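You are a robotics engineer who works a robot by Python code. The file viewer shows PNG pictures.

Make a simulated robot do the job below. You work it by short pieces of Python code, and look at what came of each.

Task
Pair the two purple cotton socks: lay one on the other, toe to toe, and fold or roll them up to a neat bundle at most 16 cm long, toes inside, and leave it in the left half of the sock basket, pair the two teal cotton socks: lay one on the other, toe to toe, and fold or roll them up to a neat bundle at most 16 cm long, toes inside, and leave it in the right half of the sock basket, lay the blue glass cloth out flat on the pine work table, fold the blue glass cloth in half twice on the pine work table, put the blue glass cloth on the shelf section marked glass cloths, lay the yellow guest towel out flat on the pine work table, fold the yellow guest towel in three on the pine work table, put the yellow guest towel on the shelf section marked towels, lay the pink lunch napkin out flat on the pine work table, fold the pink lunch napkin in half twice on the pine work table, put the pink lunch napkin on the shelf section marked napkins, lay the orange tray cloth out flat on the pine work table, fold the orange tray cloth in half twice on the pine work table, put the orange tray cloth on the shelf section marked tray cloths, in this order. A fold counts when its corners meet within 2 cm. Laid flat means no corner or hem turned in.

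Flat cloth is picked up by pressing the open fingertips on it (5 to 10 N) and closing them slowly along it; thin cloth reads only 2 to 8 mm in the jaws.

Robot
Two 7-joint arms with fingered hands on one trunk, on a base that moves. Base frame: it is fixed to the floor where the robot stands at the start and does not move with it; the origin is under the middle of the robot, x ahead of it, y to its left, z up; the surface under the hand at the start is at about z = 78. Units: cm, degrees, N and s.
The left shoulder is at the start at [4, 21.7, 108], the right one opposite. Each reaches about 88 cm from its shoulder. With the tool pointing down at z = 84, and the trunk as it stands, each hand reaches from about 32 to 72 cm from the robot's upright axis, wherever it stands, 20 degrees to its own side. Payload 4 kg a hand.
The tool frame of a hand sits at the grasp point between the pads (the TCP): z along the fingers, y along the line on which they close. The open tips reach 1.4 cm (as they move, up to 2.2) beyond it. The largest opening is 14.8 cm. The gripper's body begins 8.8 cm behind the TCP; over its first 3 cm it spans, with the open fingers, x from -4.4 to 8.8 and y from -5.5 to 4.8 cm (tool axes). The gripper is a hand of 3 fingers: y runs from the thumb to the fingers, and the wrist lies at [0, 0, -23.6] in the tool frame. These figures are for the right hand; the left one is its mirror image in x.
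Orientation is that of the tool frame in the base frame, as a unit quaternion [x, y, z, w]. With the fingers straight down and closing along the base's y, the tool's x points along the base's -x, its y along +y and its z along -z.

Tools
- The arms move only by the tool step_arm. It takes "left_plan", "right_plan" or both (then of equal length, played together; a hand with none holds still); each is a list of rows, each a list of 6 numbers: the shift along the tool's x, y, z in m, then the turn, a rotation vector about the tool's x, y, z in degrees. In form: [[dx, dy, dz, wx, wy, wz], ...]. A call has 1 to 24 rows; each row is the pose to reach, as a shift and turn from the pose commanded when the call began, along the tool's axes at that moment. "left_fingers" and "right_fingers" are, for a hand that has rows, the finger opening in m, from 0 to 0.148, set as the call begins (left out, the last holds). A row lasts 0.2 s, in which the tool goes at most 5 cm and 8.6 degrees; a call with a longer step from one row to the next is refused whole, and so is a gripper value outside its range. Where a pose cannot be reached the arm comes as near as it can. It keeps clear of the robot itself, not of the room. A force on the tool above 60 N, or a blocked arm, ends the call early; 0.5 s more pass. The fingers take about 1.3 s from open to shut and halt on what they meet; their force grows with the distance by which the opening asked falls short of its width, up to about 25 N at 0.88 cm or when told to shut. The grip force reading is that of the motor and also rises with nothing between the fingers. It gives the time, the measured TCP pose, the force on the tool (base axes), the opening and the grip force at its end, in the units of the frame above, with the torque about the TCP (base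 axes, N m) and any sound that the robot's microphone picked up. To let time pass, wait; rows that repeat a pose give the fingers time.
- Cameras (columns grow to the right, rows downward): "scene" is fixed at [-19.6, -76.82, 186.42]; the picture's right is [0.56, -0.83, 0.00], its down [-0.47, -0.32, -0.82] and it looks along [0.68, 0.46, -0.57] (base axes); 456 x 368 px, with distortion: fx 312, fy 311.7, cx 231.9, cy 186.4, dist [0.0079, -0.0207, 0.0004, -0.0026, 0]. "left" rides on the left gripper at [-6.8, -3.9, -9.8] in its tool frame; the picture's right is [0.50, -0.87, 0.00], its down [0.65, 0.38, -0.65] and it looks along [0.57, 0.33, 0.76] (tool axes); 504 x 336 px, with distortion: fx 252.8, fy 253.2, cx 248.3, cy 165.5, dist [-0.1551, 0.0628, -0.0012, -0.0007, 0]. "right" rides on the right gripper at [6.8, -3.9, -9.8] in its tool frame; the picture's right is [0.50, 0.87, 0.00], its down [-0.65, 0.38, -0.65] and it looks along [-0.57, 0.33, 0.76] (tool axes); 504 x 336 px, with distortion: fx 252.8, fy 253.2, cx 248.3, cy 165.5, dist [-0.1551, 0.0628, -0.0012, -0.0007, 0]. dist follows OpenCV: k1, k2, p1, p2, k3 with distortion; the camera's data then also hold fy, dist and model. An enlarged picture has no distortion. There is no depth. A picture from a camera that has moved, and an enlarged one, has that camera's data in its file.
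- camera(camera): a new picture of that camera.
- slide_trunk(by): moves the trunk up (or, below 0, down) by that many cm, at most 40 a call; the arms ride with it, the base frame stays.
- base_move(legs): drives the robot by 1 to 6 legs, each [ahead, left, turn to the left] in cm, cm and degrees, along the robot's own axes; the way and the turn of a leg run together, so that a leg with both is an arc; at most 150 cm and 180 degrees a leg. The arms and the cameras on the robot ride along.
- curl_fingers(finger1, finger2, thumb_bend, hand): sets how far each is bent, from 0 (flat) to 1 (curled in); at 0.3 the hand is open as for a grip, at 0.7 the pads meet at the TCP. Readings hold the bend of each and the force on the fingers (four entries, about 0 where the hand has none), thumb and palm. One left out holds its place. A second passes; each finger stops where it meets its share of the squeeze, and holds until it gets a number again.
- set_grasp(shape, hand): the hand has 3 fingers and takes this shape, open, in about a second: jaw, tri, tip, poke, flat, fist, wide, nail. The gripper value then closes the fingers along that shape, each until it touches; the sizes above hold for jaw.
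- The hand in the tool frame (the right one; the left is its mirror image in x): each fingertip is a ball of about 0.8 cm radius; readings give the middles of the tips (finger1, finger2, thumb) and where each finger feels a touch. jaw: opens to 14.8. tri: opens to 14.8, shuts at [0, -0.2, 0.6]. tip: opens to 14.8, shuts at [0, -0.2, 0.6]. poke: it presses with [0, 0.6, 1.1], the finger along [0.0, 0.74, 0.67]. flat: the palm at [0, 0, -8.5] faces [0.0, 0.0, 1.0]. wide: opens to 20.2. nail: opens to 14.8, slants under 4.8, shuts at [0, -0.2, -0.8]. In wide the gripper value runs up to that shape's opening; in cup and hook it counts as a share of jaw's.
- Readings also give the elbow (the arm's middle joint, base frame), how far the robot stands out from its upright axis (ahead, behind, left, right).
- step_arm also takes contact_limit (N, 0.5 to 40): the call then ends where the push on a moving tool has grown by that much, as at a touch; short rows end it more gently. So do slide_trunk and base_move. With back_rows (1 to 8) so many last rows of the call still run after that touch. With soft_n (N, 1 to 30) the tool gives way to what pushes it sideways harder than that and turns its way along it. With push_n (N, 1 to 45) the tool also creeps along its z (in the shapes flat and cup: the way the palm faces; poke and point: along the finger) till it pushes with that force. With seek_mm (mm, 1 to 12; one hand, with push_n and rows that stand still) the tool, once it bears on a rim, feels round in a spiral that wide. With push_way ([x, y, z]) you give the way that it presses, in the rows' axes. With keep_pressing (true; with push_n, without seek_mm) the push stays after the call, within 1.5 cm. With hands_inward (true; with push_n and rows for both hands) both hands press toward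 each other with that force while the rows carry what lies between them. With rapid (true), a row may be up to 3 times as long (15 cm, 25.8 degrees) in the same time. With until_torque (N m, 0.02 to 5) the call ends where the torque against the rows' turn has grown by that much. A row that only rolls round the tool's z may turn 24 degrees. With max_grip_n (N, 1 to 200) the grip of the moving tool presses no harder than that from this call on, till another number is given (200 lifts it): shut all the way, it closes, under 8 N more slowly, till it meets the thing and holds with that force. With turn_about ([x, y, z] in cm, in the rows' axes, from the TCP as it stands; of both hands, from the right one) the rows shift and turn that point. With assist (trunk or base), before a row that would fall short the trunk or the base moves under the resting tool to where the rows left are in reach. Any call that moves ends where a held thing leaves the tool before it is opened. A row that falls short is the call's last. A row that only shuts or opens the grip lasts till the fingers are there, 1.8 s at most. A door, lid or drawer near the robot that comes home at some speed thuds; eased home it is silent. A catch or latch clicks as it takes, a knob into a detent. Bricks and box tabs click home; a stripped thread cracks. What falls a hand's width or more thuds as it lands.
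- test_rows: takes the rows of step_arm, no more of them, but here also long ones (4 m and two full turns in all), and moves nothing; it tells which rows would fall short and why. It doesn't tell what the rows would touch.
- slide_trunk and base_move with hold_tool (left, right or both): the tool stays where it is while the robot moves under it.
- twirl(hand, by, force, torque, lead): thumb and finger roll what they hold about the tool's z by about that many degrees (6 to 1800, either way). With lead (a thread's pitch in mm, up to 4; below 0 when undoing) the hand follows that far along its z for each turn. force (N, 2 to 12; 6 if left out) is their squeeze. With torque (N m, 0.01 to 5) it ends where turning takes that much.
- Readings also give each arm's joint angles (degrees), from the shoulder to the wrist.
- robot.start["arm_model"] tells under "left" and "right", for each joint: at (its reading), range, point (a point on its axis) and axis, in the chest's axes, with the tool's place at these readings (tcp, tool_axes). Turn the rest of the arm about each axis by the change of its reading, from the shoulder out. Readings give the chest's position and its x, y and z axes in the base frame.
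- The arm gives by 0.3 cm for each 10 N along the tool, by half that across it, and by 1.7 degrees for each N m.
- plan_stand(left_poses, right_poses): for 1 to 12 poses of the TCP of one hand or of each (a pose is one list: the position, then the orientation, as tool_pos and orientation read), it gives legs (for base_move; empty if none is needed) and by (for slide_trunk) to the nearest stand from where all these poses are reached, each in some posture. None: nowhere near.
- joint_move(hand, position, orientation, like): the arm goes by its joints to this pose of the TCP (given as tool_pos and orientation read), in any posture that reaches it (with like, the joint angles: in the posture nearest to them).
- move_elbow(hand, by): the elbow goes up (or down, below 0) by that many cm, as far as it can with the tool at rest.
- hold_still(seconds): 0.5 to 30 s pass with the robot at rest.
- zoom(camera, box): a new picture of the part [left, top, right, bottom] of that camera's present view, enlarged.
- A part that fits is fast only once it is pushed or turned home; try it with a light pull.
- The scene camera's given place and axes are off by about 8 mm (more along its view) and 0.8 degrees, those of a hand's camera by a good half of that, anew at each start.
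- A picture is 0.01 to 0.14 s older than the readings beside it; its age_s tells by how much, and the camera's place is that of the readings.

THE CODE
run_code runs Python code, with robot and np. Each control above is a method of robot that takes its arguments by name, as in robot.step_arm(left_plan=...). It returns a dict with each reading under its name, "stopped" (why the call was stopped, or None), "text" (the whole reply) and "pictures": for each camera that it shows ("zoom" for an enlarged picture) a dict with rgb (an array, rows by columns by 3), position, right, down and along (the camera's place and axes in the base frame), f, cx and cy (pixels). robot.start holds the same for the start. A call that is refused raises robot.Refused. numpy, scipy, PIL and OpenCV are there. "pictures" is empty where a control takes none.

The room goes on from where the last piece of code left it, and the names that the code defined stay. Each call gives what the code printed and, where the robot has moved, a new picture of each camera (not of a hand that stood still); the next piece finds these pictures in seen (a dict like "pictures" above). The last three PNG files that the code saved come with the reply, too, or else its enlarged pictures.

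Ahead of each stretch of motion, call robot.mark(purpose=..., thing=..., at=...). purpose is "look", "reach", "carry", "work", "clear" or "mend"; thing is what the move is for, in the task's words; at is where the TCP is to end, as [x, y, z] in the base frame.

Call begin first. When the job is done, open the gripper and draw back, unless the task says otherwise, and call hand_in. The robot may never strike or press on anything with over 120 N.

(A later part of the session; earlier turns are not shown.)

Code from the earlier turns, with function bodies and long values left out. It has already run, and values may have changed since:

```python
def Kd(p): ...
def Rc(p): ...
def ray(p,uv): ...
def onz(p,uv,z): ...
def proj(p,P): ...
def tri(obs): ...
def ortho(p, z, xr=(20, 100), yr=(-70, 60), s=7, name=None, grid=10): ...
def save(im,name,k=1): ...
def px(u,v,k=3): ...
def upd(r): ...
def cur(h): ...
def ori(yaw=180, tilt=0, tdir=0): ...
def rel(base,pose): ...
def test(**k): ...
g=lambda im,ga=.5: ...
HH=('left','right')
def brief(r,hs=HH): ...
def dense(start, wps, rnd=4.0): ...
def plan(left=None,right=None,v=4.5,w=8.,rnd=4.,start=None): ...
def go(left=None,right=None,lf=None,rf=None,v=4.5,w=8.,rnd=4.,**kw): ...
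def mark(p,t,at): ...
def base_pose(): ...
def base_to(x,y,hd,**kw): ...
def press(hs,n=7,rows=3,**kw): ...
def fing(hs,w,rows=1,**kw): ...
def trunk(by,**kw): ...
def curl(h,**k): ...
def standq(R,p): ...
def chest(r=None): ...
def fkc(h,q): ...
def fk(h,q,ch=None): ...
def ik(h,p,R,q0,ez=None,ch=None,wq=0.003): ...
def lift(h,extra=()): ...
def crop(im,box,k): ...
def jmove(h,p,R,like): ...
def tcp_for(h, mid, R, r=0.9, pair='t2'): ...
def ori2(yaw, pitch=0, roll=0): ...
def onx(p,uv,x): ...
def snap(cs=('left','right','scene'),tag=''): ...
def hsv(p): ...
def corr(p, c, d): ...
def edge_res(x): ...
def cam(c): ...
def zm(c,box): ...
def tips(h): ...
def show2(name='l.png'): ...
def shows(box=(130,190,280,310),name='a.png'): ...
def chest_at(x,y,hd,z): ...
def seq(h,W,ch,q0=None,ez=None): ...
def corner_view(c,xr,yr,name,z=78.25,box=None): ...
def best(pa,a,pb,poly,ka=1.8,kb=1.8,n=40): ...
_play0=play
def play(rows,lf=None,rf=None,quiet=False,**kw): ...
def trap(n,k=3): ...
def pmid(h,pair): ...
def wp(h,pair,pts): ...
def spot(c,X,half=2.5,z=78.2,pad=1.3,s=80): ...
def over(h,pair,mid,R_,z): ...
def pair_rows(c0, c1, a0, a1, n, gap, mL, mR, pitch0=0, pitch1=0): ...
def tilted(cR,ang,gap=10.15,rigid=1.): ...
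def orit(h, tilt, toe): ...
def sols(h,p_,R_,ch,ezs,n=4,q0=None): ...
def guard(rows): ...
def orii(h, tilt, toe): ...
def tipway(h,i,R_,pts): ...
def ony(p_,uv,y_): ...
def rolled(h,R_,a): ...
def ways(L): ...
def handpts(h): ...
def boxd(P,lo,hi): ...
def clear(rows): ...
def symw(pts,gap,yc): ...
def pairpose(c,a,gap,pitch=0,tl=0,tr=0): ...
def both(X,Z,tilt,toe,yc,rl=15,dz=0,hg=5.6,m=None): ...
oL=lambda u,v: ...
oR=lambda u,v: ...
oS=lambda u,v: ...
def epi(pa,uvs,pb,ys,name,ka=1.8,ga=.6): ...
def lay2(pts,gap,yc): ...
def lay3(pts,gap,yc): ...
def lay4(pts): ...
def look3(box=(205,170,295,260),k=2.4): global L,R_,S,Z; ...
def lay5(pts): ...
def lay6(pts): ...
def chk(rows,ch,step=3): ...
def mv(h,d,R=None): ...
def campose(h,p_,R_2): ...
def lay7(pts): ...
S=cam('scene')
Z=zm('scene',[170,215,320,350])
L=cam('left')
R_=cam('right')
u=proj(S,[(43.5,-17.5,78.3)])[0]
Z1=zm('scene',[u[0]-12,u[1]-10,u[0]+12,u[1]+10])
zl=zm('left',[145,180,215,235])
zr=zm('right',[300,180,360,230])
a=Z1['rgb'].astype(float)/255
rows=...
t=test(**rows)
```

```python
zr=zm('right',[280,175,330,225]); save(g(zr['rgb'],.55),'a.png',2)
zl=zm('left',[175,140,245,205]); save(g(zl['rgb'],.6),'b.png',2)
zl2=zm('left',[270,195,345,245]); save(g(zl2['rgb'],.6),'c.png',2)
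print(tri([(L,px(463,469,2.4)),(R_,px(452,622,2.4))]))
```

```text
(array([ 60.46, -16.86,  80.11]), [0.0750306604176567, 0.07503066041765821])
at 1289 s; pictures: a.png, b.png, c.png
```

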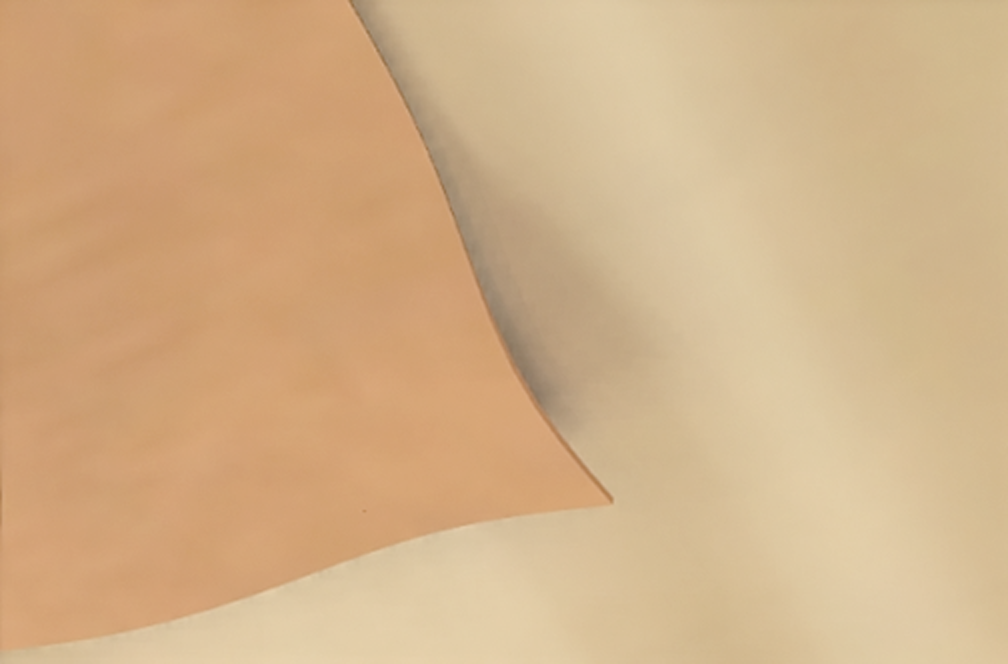

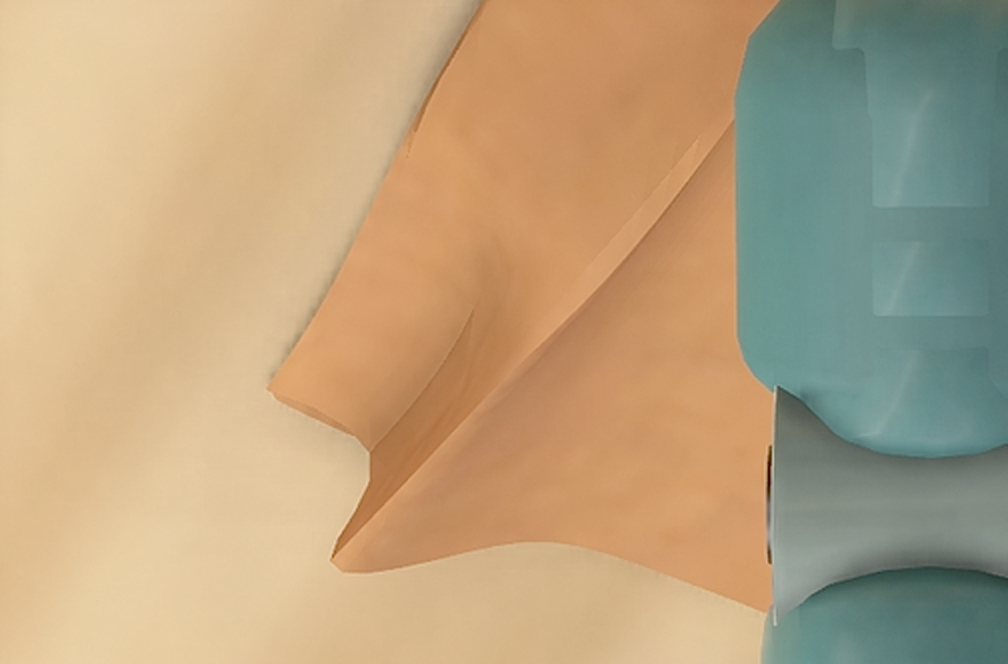

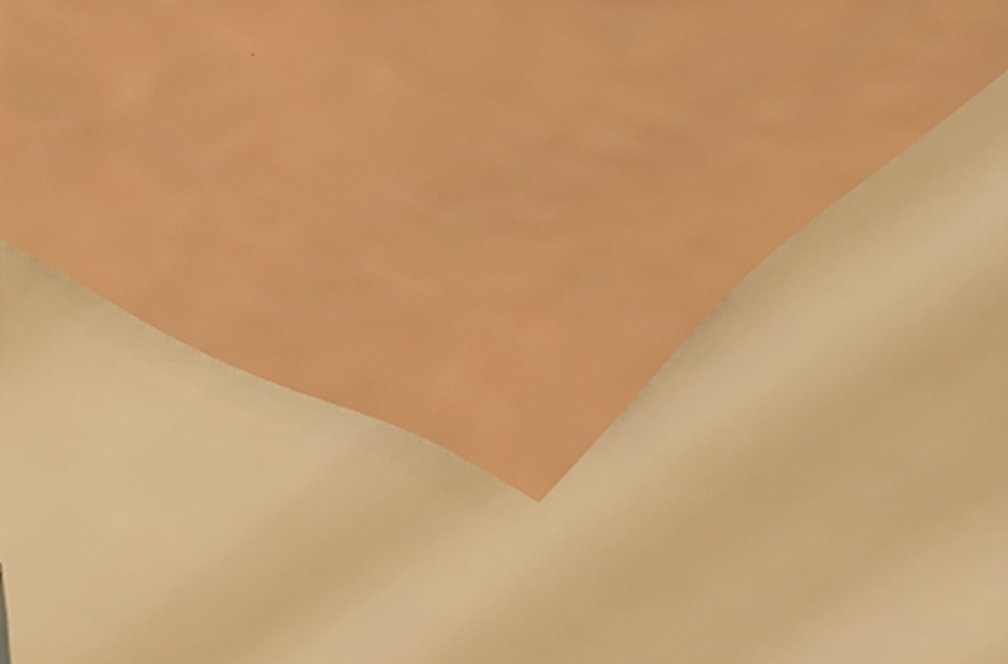

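```python
mark('reach','orange tray cloth',(59,-42.3,83))
for h in HH: curl(h,finger2=.575)
RL=ori2(60,8); RR=ori2(120,-8)
W=dict(left=wp('left','t2',[((59.3,-22,85.5),RL),((59.3,-20.4,83),RL)]),right=wp('right','t2',[((56,-41,85.5),RR),((59.0,-42.3,83),RR)]))
rows=plan(**W,v=3.5,rnd=2); clear(rows); t=test(**rows)
if 'every row' in t['text']:
    r=play(rows)
    look3((205,225,315,325))
    for h in HH: print(tips(h).round(1))
```

```text
left bend [0.25, 0.6, 0.57] tips [[-7.55, 4.41, 0.29], [2.27, 1.41, 0.55], [0.02, -3.26, 0.6]] w 9.26 g 0.0 ff [0.1, 0.1, 0.0, 0.1, 0.0, 0.0] F [0.5, -0.4, 0.0] None
right bend [0.25, 0.58, 0.58] tips [[7.63, 4.37, 0.3], [-2.66, 1.58, 0.57], [0.04, -3.21, 0.57]] w 9.2 g 0.1 ff [0.0, 0.0, 0.1, 0.0, 0.0, 0.0] F [0.1, -0.6, -0.7] None
left table [8.2, 7.8, 7.4, 7.0, 6.5, 4.9, 4.1]
right table [7.5, 7.3, 7.1, 6.8, 6.5, 4.9, 4.1]
every row is in reach
left fingertips at the last pose, as now bent (base frame): [[69.5, -20.3, 84.9], [59.3, -17.5, 83.1], [59.3, -23.1, 83.1]]
right fingertips at the last pose, as now bent (base frame): [[48.8, -42.4, 84.7], [58.9, -39.7, 83.0], [59.0, -45.1, 82.9]]
L p [60.72, -20.36, 84.04] F [-0.5, -0.3, 0.1] w 9.26 g 0.1 q [96, 22, -102, 85, -119, 93, -84] el [41, 3, 112]
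R p [57.45, -42.22, 83.95] F [-0.1, -0.2, 0.0] w 9.2 g 0.0 q [95, 22, -101, 76, -110, 106, 80] el [42, -62, 111]
[[ 69.4 -20.3  85. ]
 [ 59.2 -17.6  83.2]
 [ 59.2 -23.2  83.2]]
[[ 48.7 -42.2  84.9]
 [ 58.9 -39.4  83.2]
 [ 58.9 -45.   83.2]]
at 1294 s; pictures: scene, right, left, z.png, l.png, r.png
```

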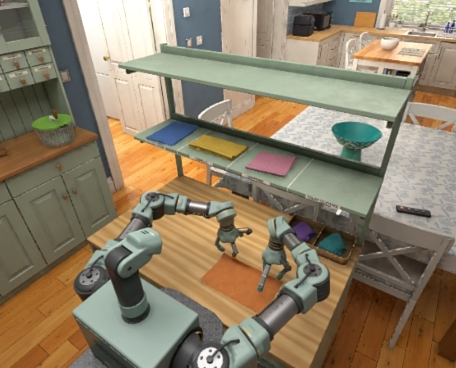

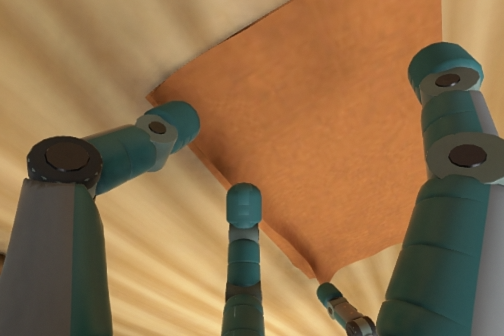

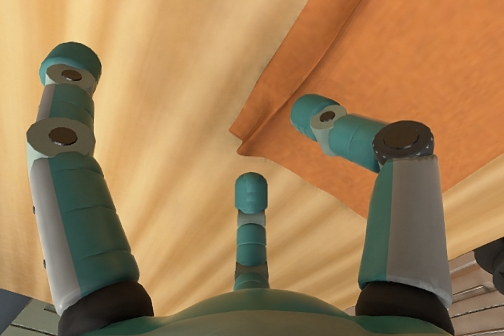

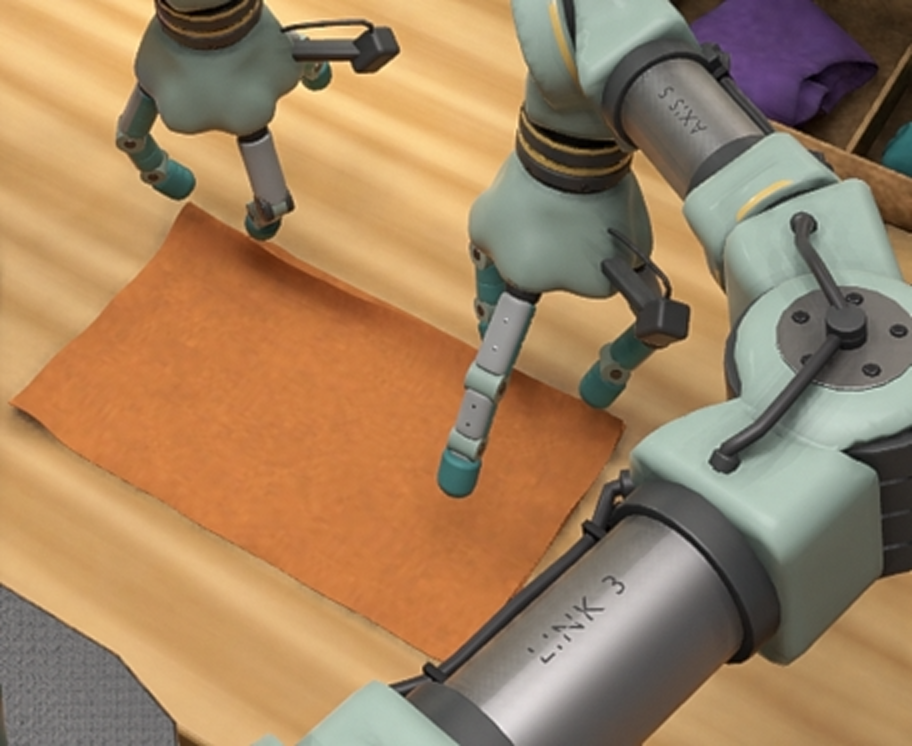

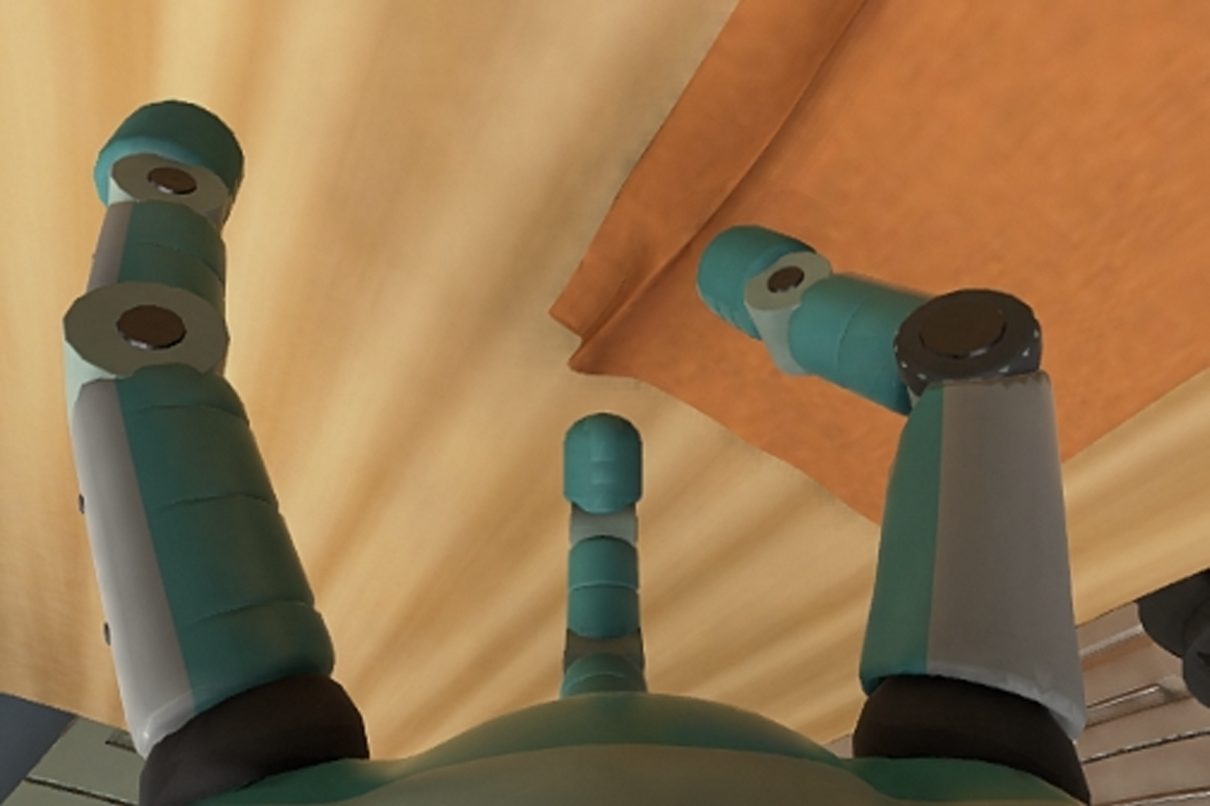

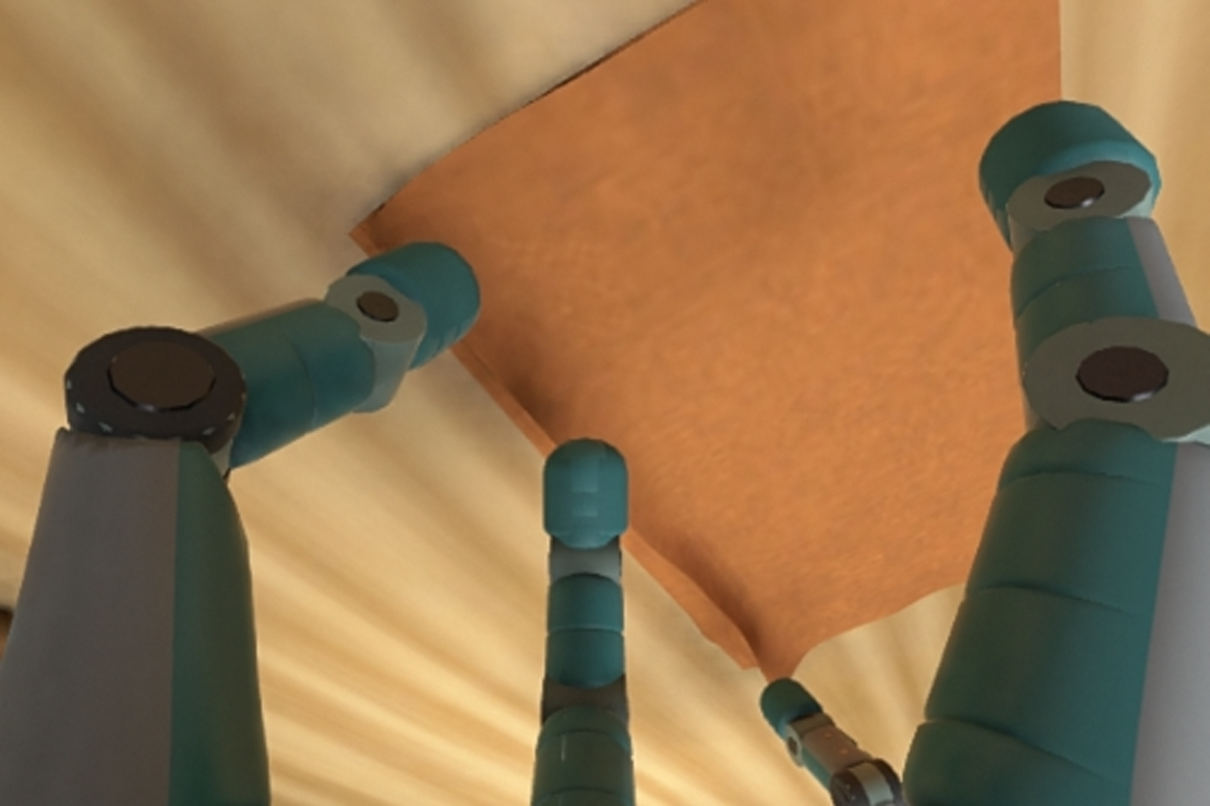

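```python
print('R crease',tri([(R_,px(383,205,2.4)),(Z,px(620,422,2))]))
print('L crease',tri([(L,px(569,366,2.4)),(Z,px(188,201,2))]))
print('L lip',onz(L,[px(549,313,2.4)],78.5),onz(R_,[px(349,234,2.4)],78.5))
```

```text
R crease (array([ 60.08, -46.31,  79.73]), [0.044196005768353634, 0.04419600576836464])
L crease (array([ 60.61, -16.98,  79.87]), [0.062365757858802724, 0.062365757858807505])
L lip [[ 61.82 -17.5   78.5 ]] [[ 61.7  -45.98  78.5 ]]
at 1294 s; pictures: none, as the robot has not moved
```

```python
mark('work','orange tray cloth',(61.7,-42.3,79.4))
pts=[(59.4,82.2),(59.5,81.3),(60.0,80.7),(60.6,80.2),(61.2,79.75),(61.7,79.4),(61.8,79.3)]
rows=dict(left=wp('left','t2',[((x_+.2,-20.5,z_),RL) for x_,z_ in pts]),right=wp('right','t2',[((x_-.1,-42.4,z_),RR) for x_,z_ in pts]))
r=_play0(rows,contact_limit=6)
for h in HH: print(tips(h).round(1))
p_=cur('left')[0]
rows=plan(left=[mv('left',(0.1,0,1.5)),mv('left',(0,-1,4))],right=[mv('right',(0.1,0,1.5)),mv('right',(-1,0,4))],v=2.5,rnd=1)
mark('clear','orange tray cloth',rows['right'][-1][0])
r=play(rows)
look3((195,225,315,335))
```

```text
L p [63.57, -20.36, 80.04] F [0.9, -0.4, -0.7] w 9.26 g 0.0 q [92, 19, -102, 75, -119, 89, -89] el [42, 0, 109]
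R p [60.28, -42.45, 79.9] F [0.7, -0.6, -0.5] w 9.2 g 0.2 q [91, 18, -102, 66, -110, 102, 74] el [42, -61, 109]
[[ 72.3 -20.4  81. ]
 [ 62.1 -17.6  79.2]
 [ 62.  -23.2  79.2]]
[[ 51.5 -42.5  80.8]
 [ 61.7 -39.6  79.2]
 [ 61.7 -45.3  79.1]]
L p [63.72, -20.62, 81.49] F [-0.1, -0.1, -0.3] w 9.26 g 0.0 q [93, 19, -102, 76, -118, 90, -89] el [42, 0, 110]
R p [60.19, -42.44, 81.33] F [0.3, -0.4, 0.0] w 9.2 g 0.1 q [92, 19, -102, 67, -110, 104, 74] el [42, -61, 109]
STOPPED stopped in row 3 (right hand): the held thing left the tool; the commanded pose is now the measured one
at 1298 s; pictures: scene, right, left, z.png, l.png, r.png
```

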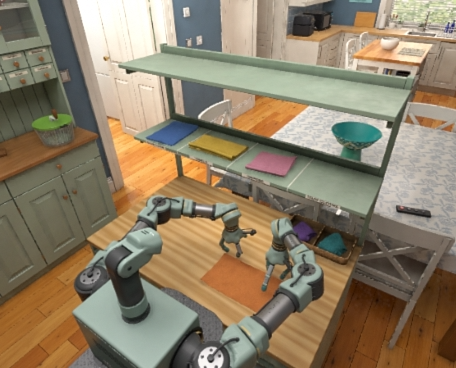

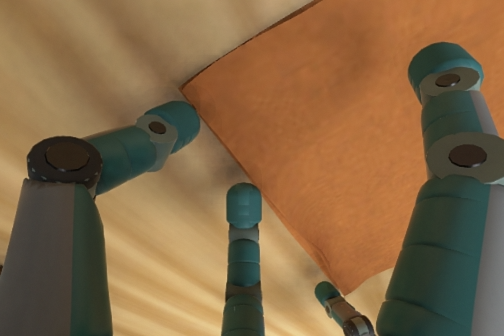

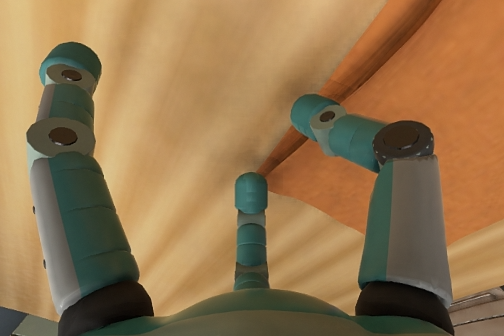

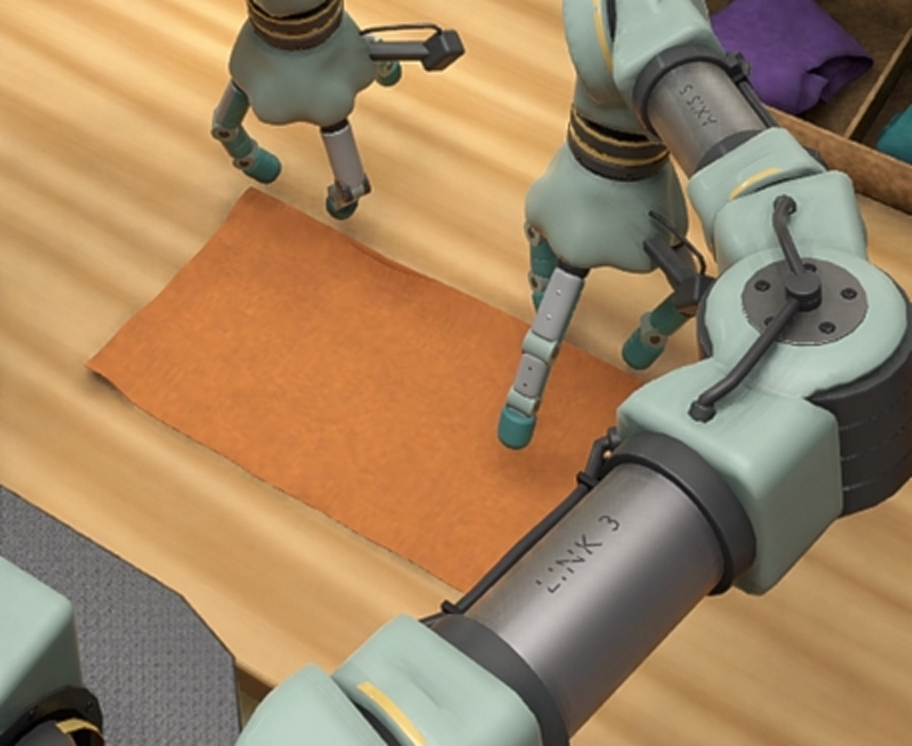

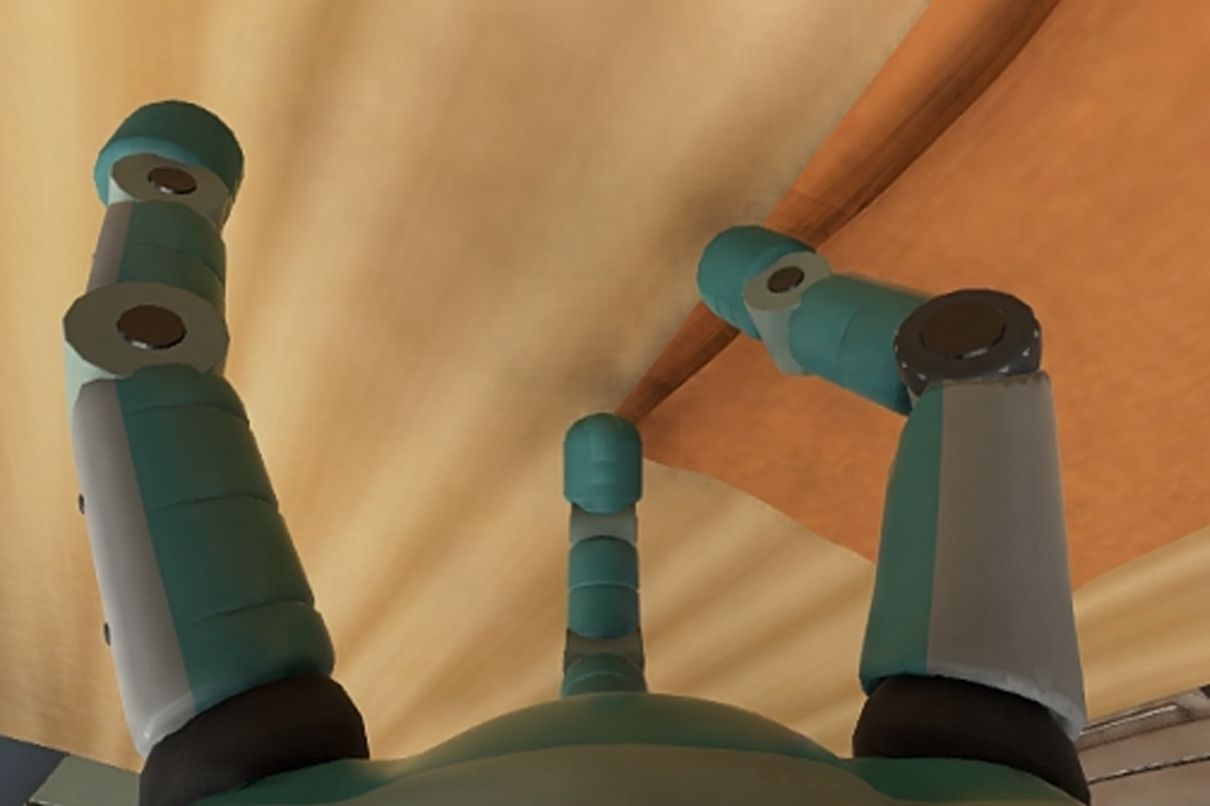

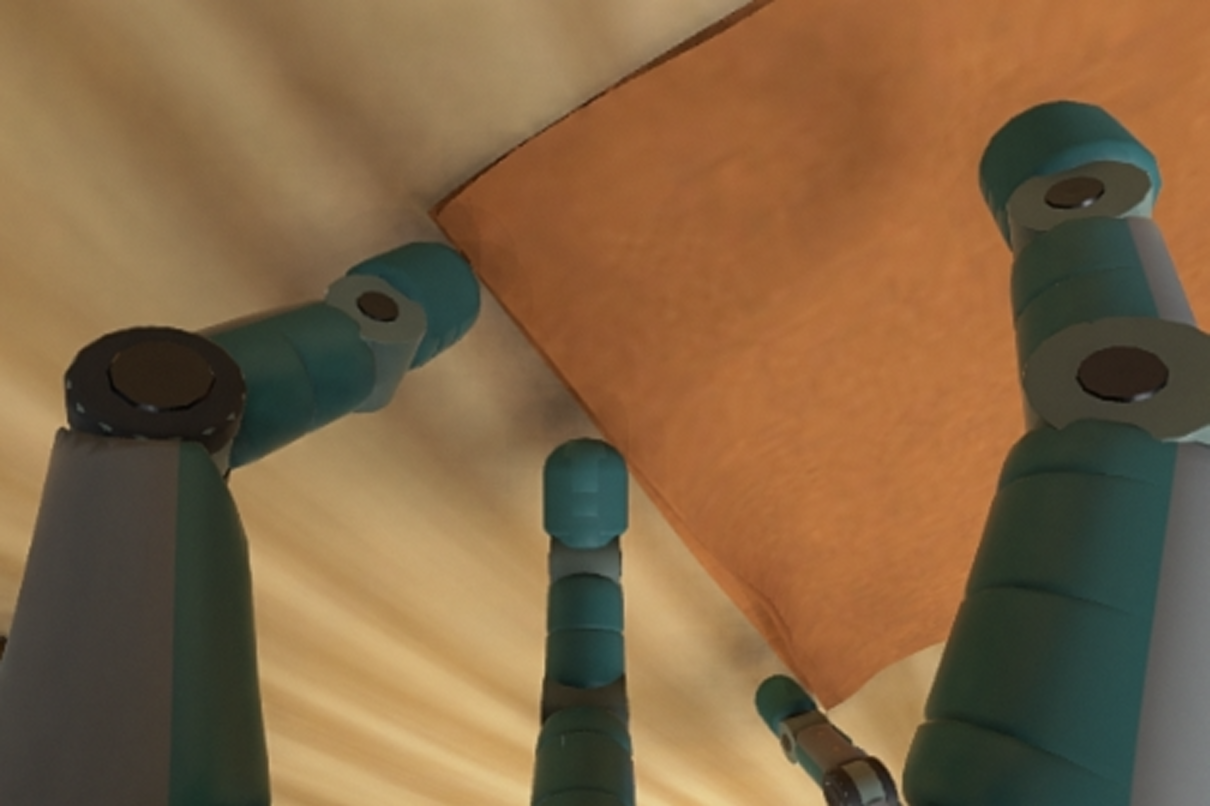

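```python
u=proj(S,[(44,-17.5,78.3)])[0]
Z1=zm('scene',[u[0]-12,u[1]-10,u[0]+12,u[1]+10]); save(g(Z1['rgb'],.6),'a.png',2)
save(np.hstack([ortho(p,78.5,(32,70),(-52,-10),12,grid=5)[0] for p in (L,R_,Z)]),'z.png')
print(tri([(R_,px(828,710,2.4)),(Z,px(249,186,2))]))
```

```text
(array([ 61.18, -16.86,  79.3 ]), [0.17257148261854097, 0.1725714826185192])
at 1298 s; pictures: a.png, z.png
```

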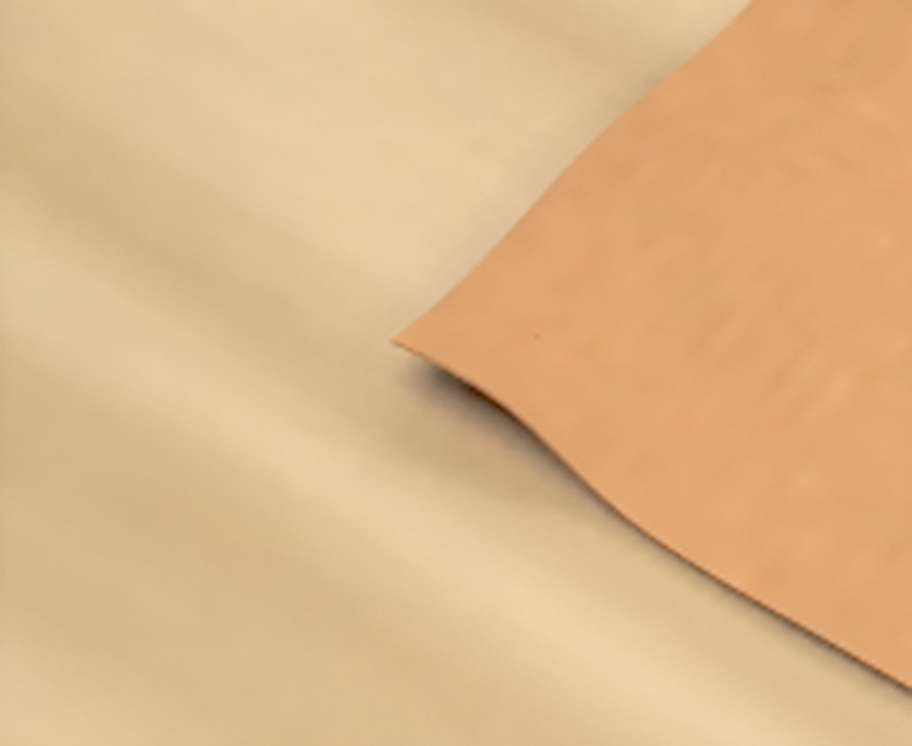

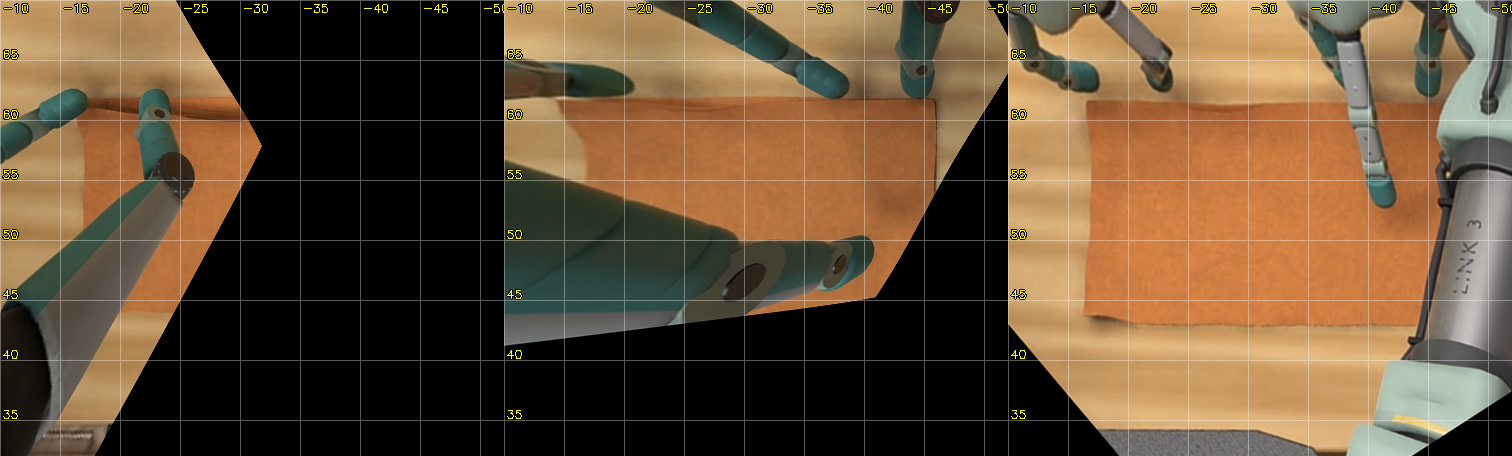

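```python
mark('reach','orange tray cloth',(61.2,-32,79.7))
rows=plan(left=[mv('left',(0,-1.5,2)),(over('left','t2',(59.7,-31,),ori(60),84),ori(60)),(over('left','t2',(59.6,-32.0),ori(60),80.5),ori(60))],
          right=[mv('right',(-1.5,0,2.5)),(over('right','t2',(47,-34),ori(120),85),ori(120)),(over('right','t2',(45.8,-31.9),ori(120),83),ori(120))],v=3.5,rnd=2)
clear(rows); t=test(**rows)
if 'every row' in t['text']:
    r=play(rows)
    if not r.get('stopped'):
        r=press('left',8,5); print(tips('left').round(1))
        mark('work','orange tray cloth',(61.2,-32,79.7))
        curl('left',finger2=.745,thumb_bend=.745)
    look3((195,225,315,335))
    save(np.hstack([ortho(p,78.5,(32,70),(-52,-10),12,grid=5)[0] for p in (L,R_,Z)]),'z.png')
```

```text
left table [2.9, 3.8, 4.0, 4.1, 4.3, 4.2, 2.3, 1.0]
right table [3.1, 4.3, 4.6, 4.9, 5.1, 5.4, 4.3, 3.5]
every row is in reach
left fingertips at the last pose, as now bent (base frame): [[70.0, -31.9, 80.1], [59.6, -29.1, 79.8], [59.6, -34.7, 79.8]]
right fingertips at the last pose, as now bent (base frame): [[35.4, -32.1, 82.7], [45.7, -29.3, 82.4], [45.8, -34.8, 82.4]]
L p [61.48, -32.06, 80.43] F [0.5, -0.2, -0.3] w 9.26 g 0.0 q [91, 1, -103, 58, -111, 96, -92] el [43, -11, 109]
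R p [44.18, -32.1, 82.91] F [0.0, -0.4, -0.2] w 9.2 g 0.0 q [92, 17, -96, 111, -122, 102, 122] el [42, -60, 109]
L p [61.35, -31.96, 79.44] F [-0.6, 0.1, 8.8] w 9.25 g 0.0 q [90, 1, -103, 58, -112, 95, -92] el [43, -11, 108]
[[ 70.1 -31.9  79.2]
 [ 59.9 -29.2  79. ]
 [ 59.7 -34.8  78.8]]
left bend [0.25, 0.67, 0.71] tips [[-7.55, 4.41, 0.29], [1.19, 0.81, 0.39], [-0.06, -0.53, 0.38]] w 7.55 g 0.0 ff [0.1, 0.0, 0.0, 0.0, 0.0, 0.0] F [-1.4, 1.1, 7.5] None
at 1303 s; pictures: scene, right, left, l.png, r.png, z.png
```

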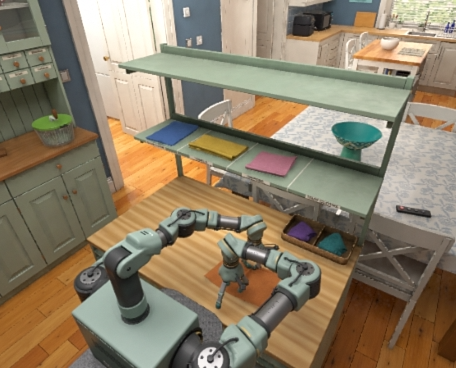

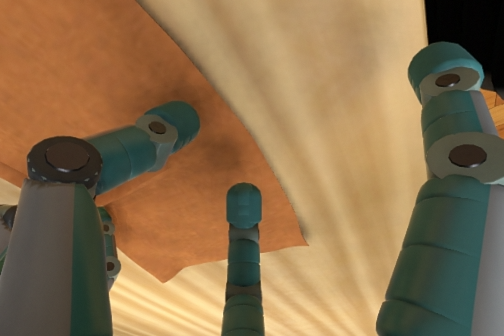

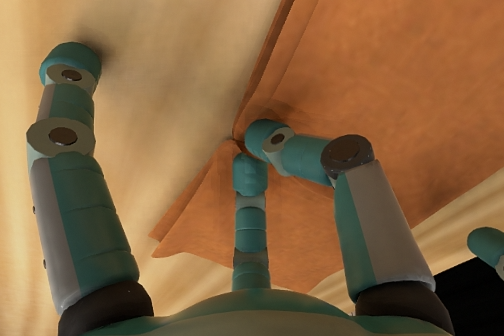

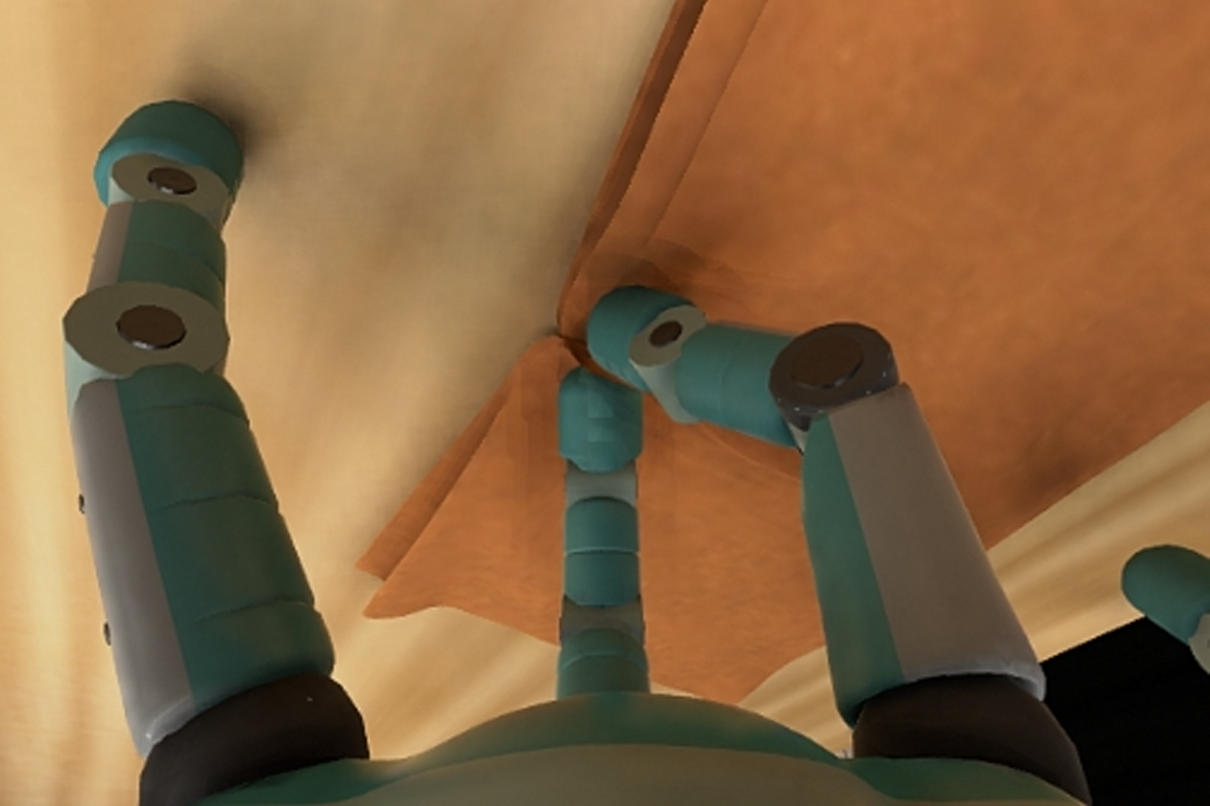

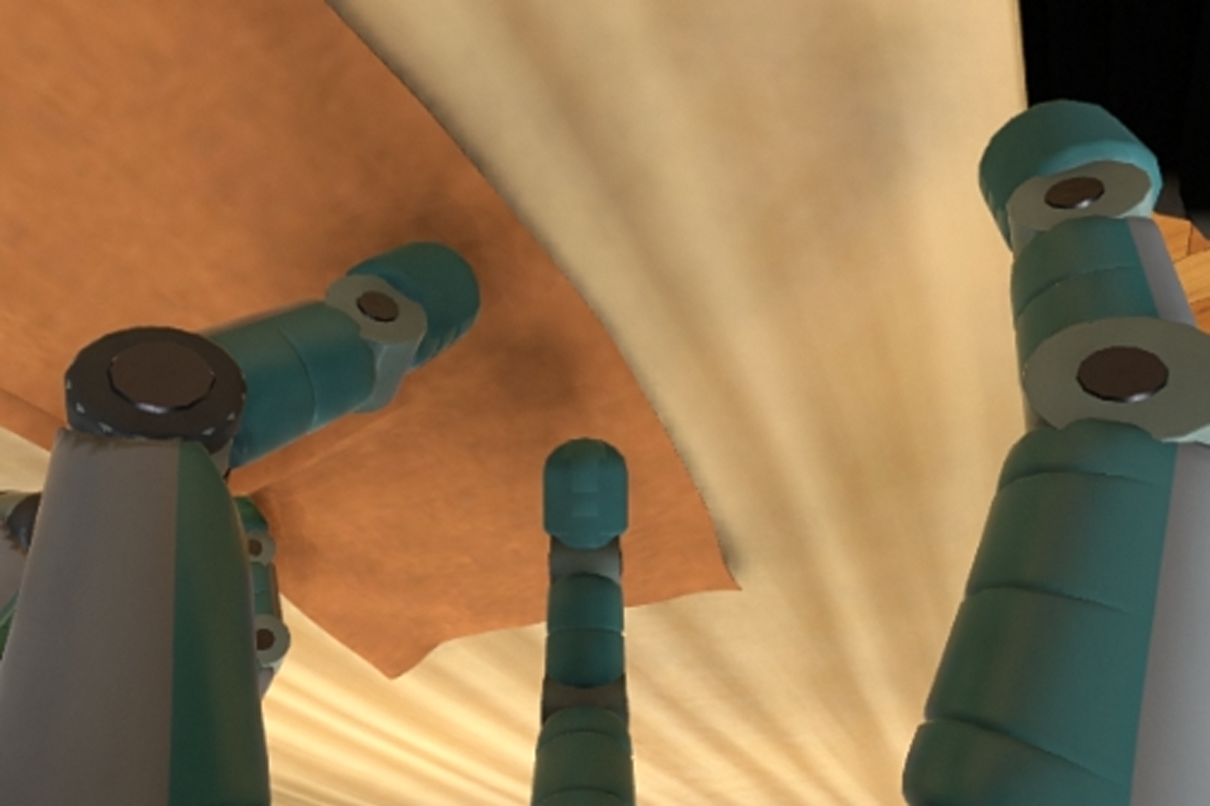

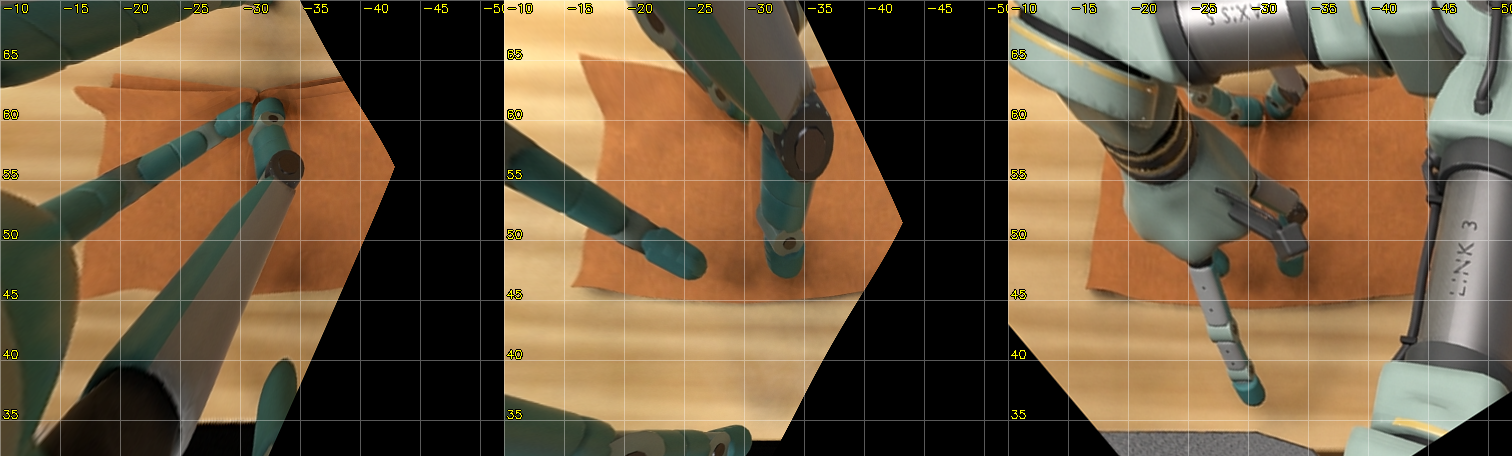

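```python
u=proj(S,[(45.5,-17,78.9)])[0]
Z1=zm('scene',[u[0]-12,u[1]-10,u[0]+12,u[1]+10]); save(g(Z1['rgb'],.6),'a.png',2)
print(onz(R_,[px(742,589,2.4)],78.95))
mark('reach','orange tray cloth',(45.6,-32,79.7))
go(right=[(over('right','t2',(47.2,-32.0),ori(120),80.3),ori(120))],v=2)
r=press('right',8,5); print(tips('right').round(1))
mark('work','orange tray cloth',(45.6,-32,79.7))
go(left=[mv('left',(-1.2,0,.8))],v=1)
curl('right',finger2=.745,thumb_bend=.745)
look3((195,225,315,335))
for h in HH: print(h,(cur(h)[0]+cur(h)[1].apply(pmid(h,'t2'))).round(2))
```

```text
[[ 45.86 -16.37  78.95]]
R p [45.66, -32.02, 80.34] F [0.4, 0.5, -0.1] w 9.2 g 0.1 q [90, 17, -98, 107, -124, 100, 120] el [42, -60, 108]
R p [45.78, -31.95, 79.48] F [-0.5, 0.7, 9.9] w 9.19 g 0.0 q [89, 17, -98, 107, -125, 99, 121] el [42, -59, 107]
[[ 37.  -31.9  79. ]
 [ 47.3 -29.1  79. ]
 [ 47.3 -34.6  79. ]]
L p [60.13, -31.94, 79.82] F [-0.4, -0.2, 0.8] w 7.56 g 0.0 q [91, 2, -103, 63, -112, 94, -89] el [43, -10, 109]
right bend [0.25, 0.68, 0.7] tips [[7.63, 4.37, 0.3], [-1.16, 0.84, 0.51], [-0.03, -0.53, 0.38]] w 7.52 g 0.0 ff [0.1, 0.0, 0.0, 0.0, 0.0, 0.0] F [2.0, 0.6, 7.2] None
left [ 59.82 -31.59  79.33]
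right [ 46.36 -31.47  79.  ]
at 1308 s; pictures: scene, right, left, z.png, l.png, r.png
```

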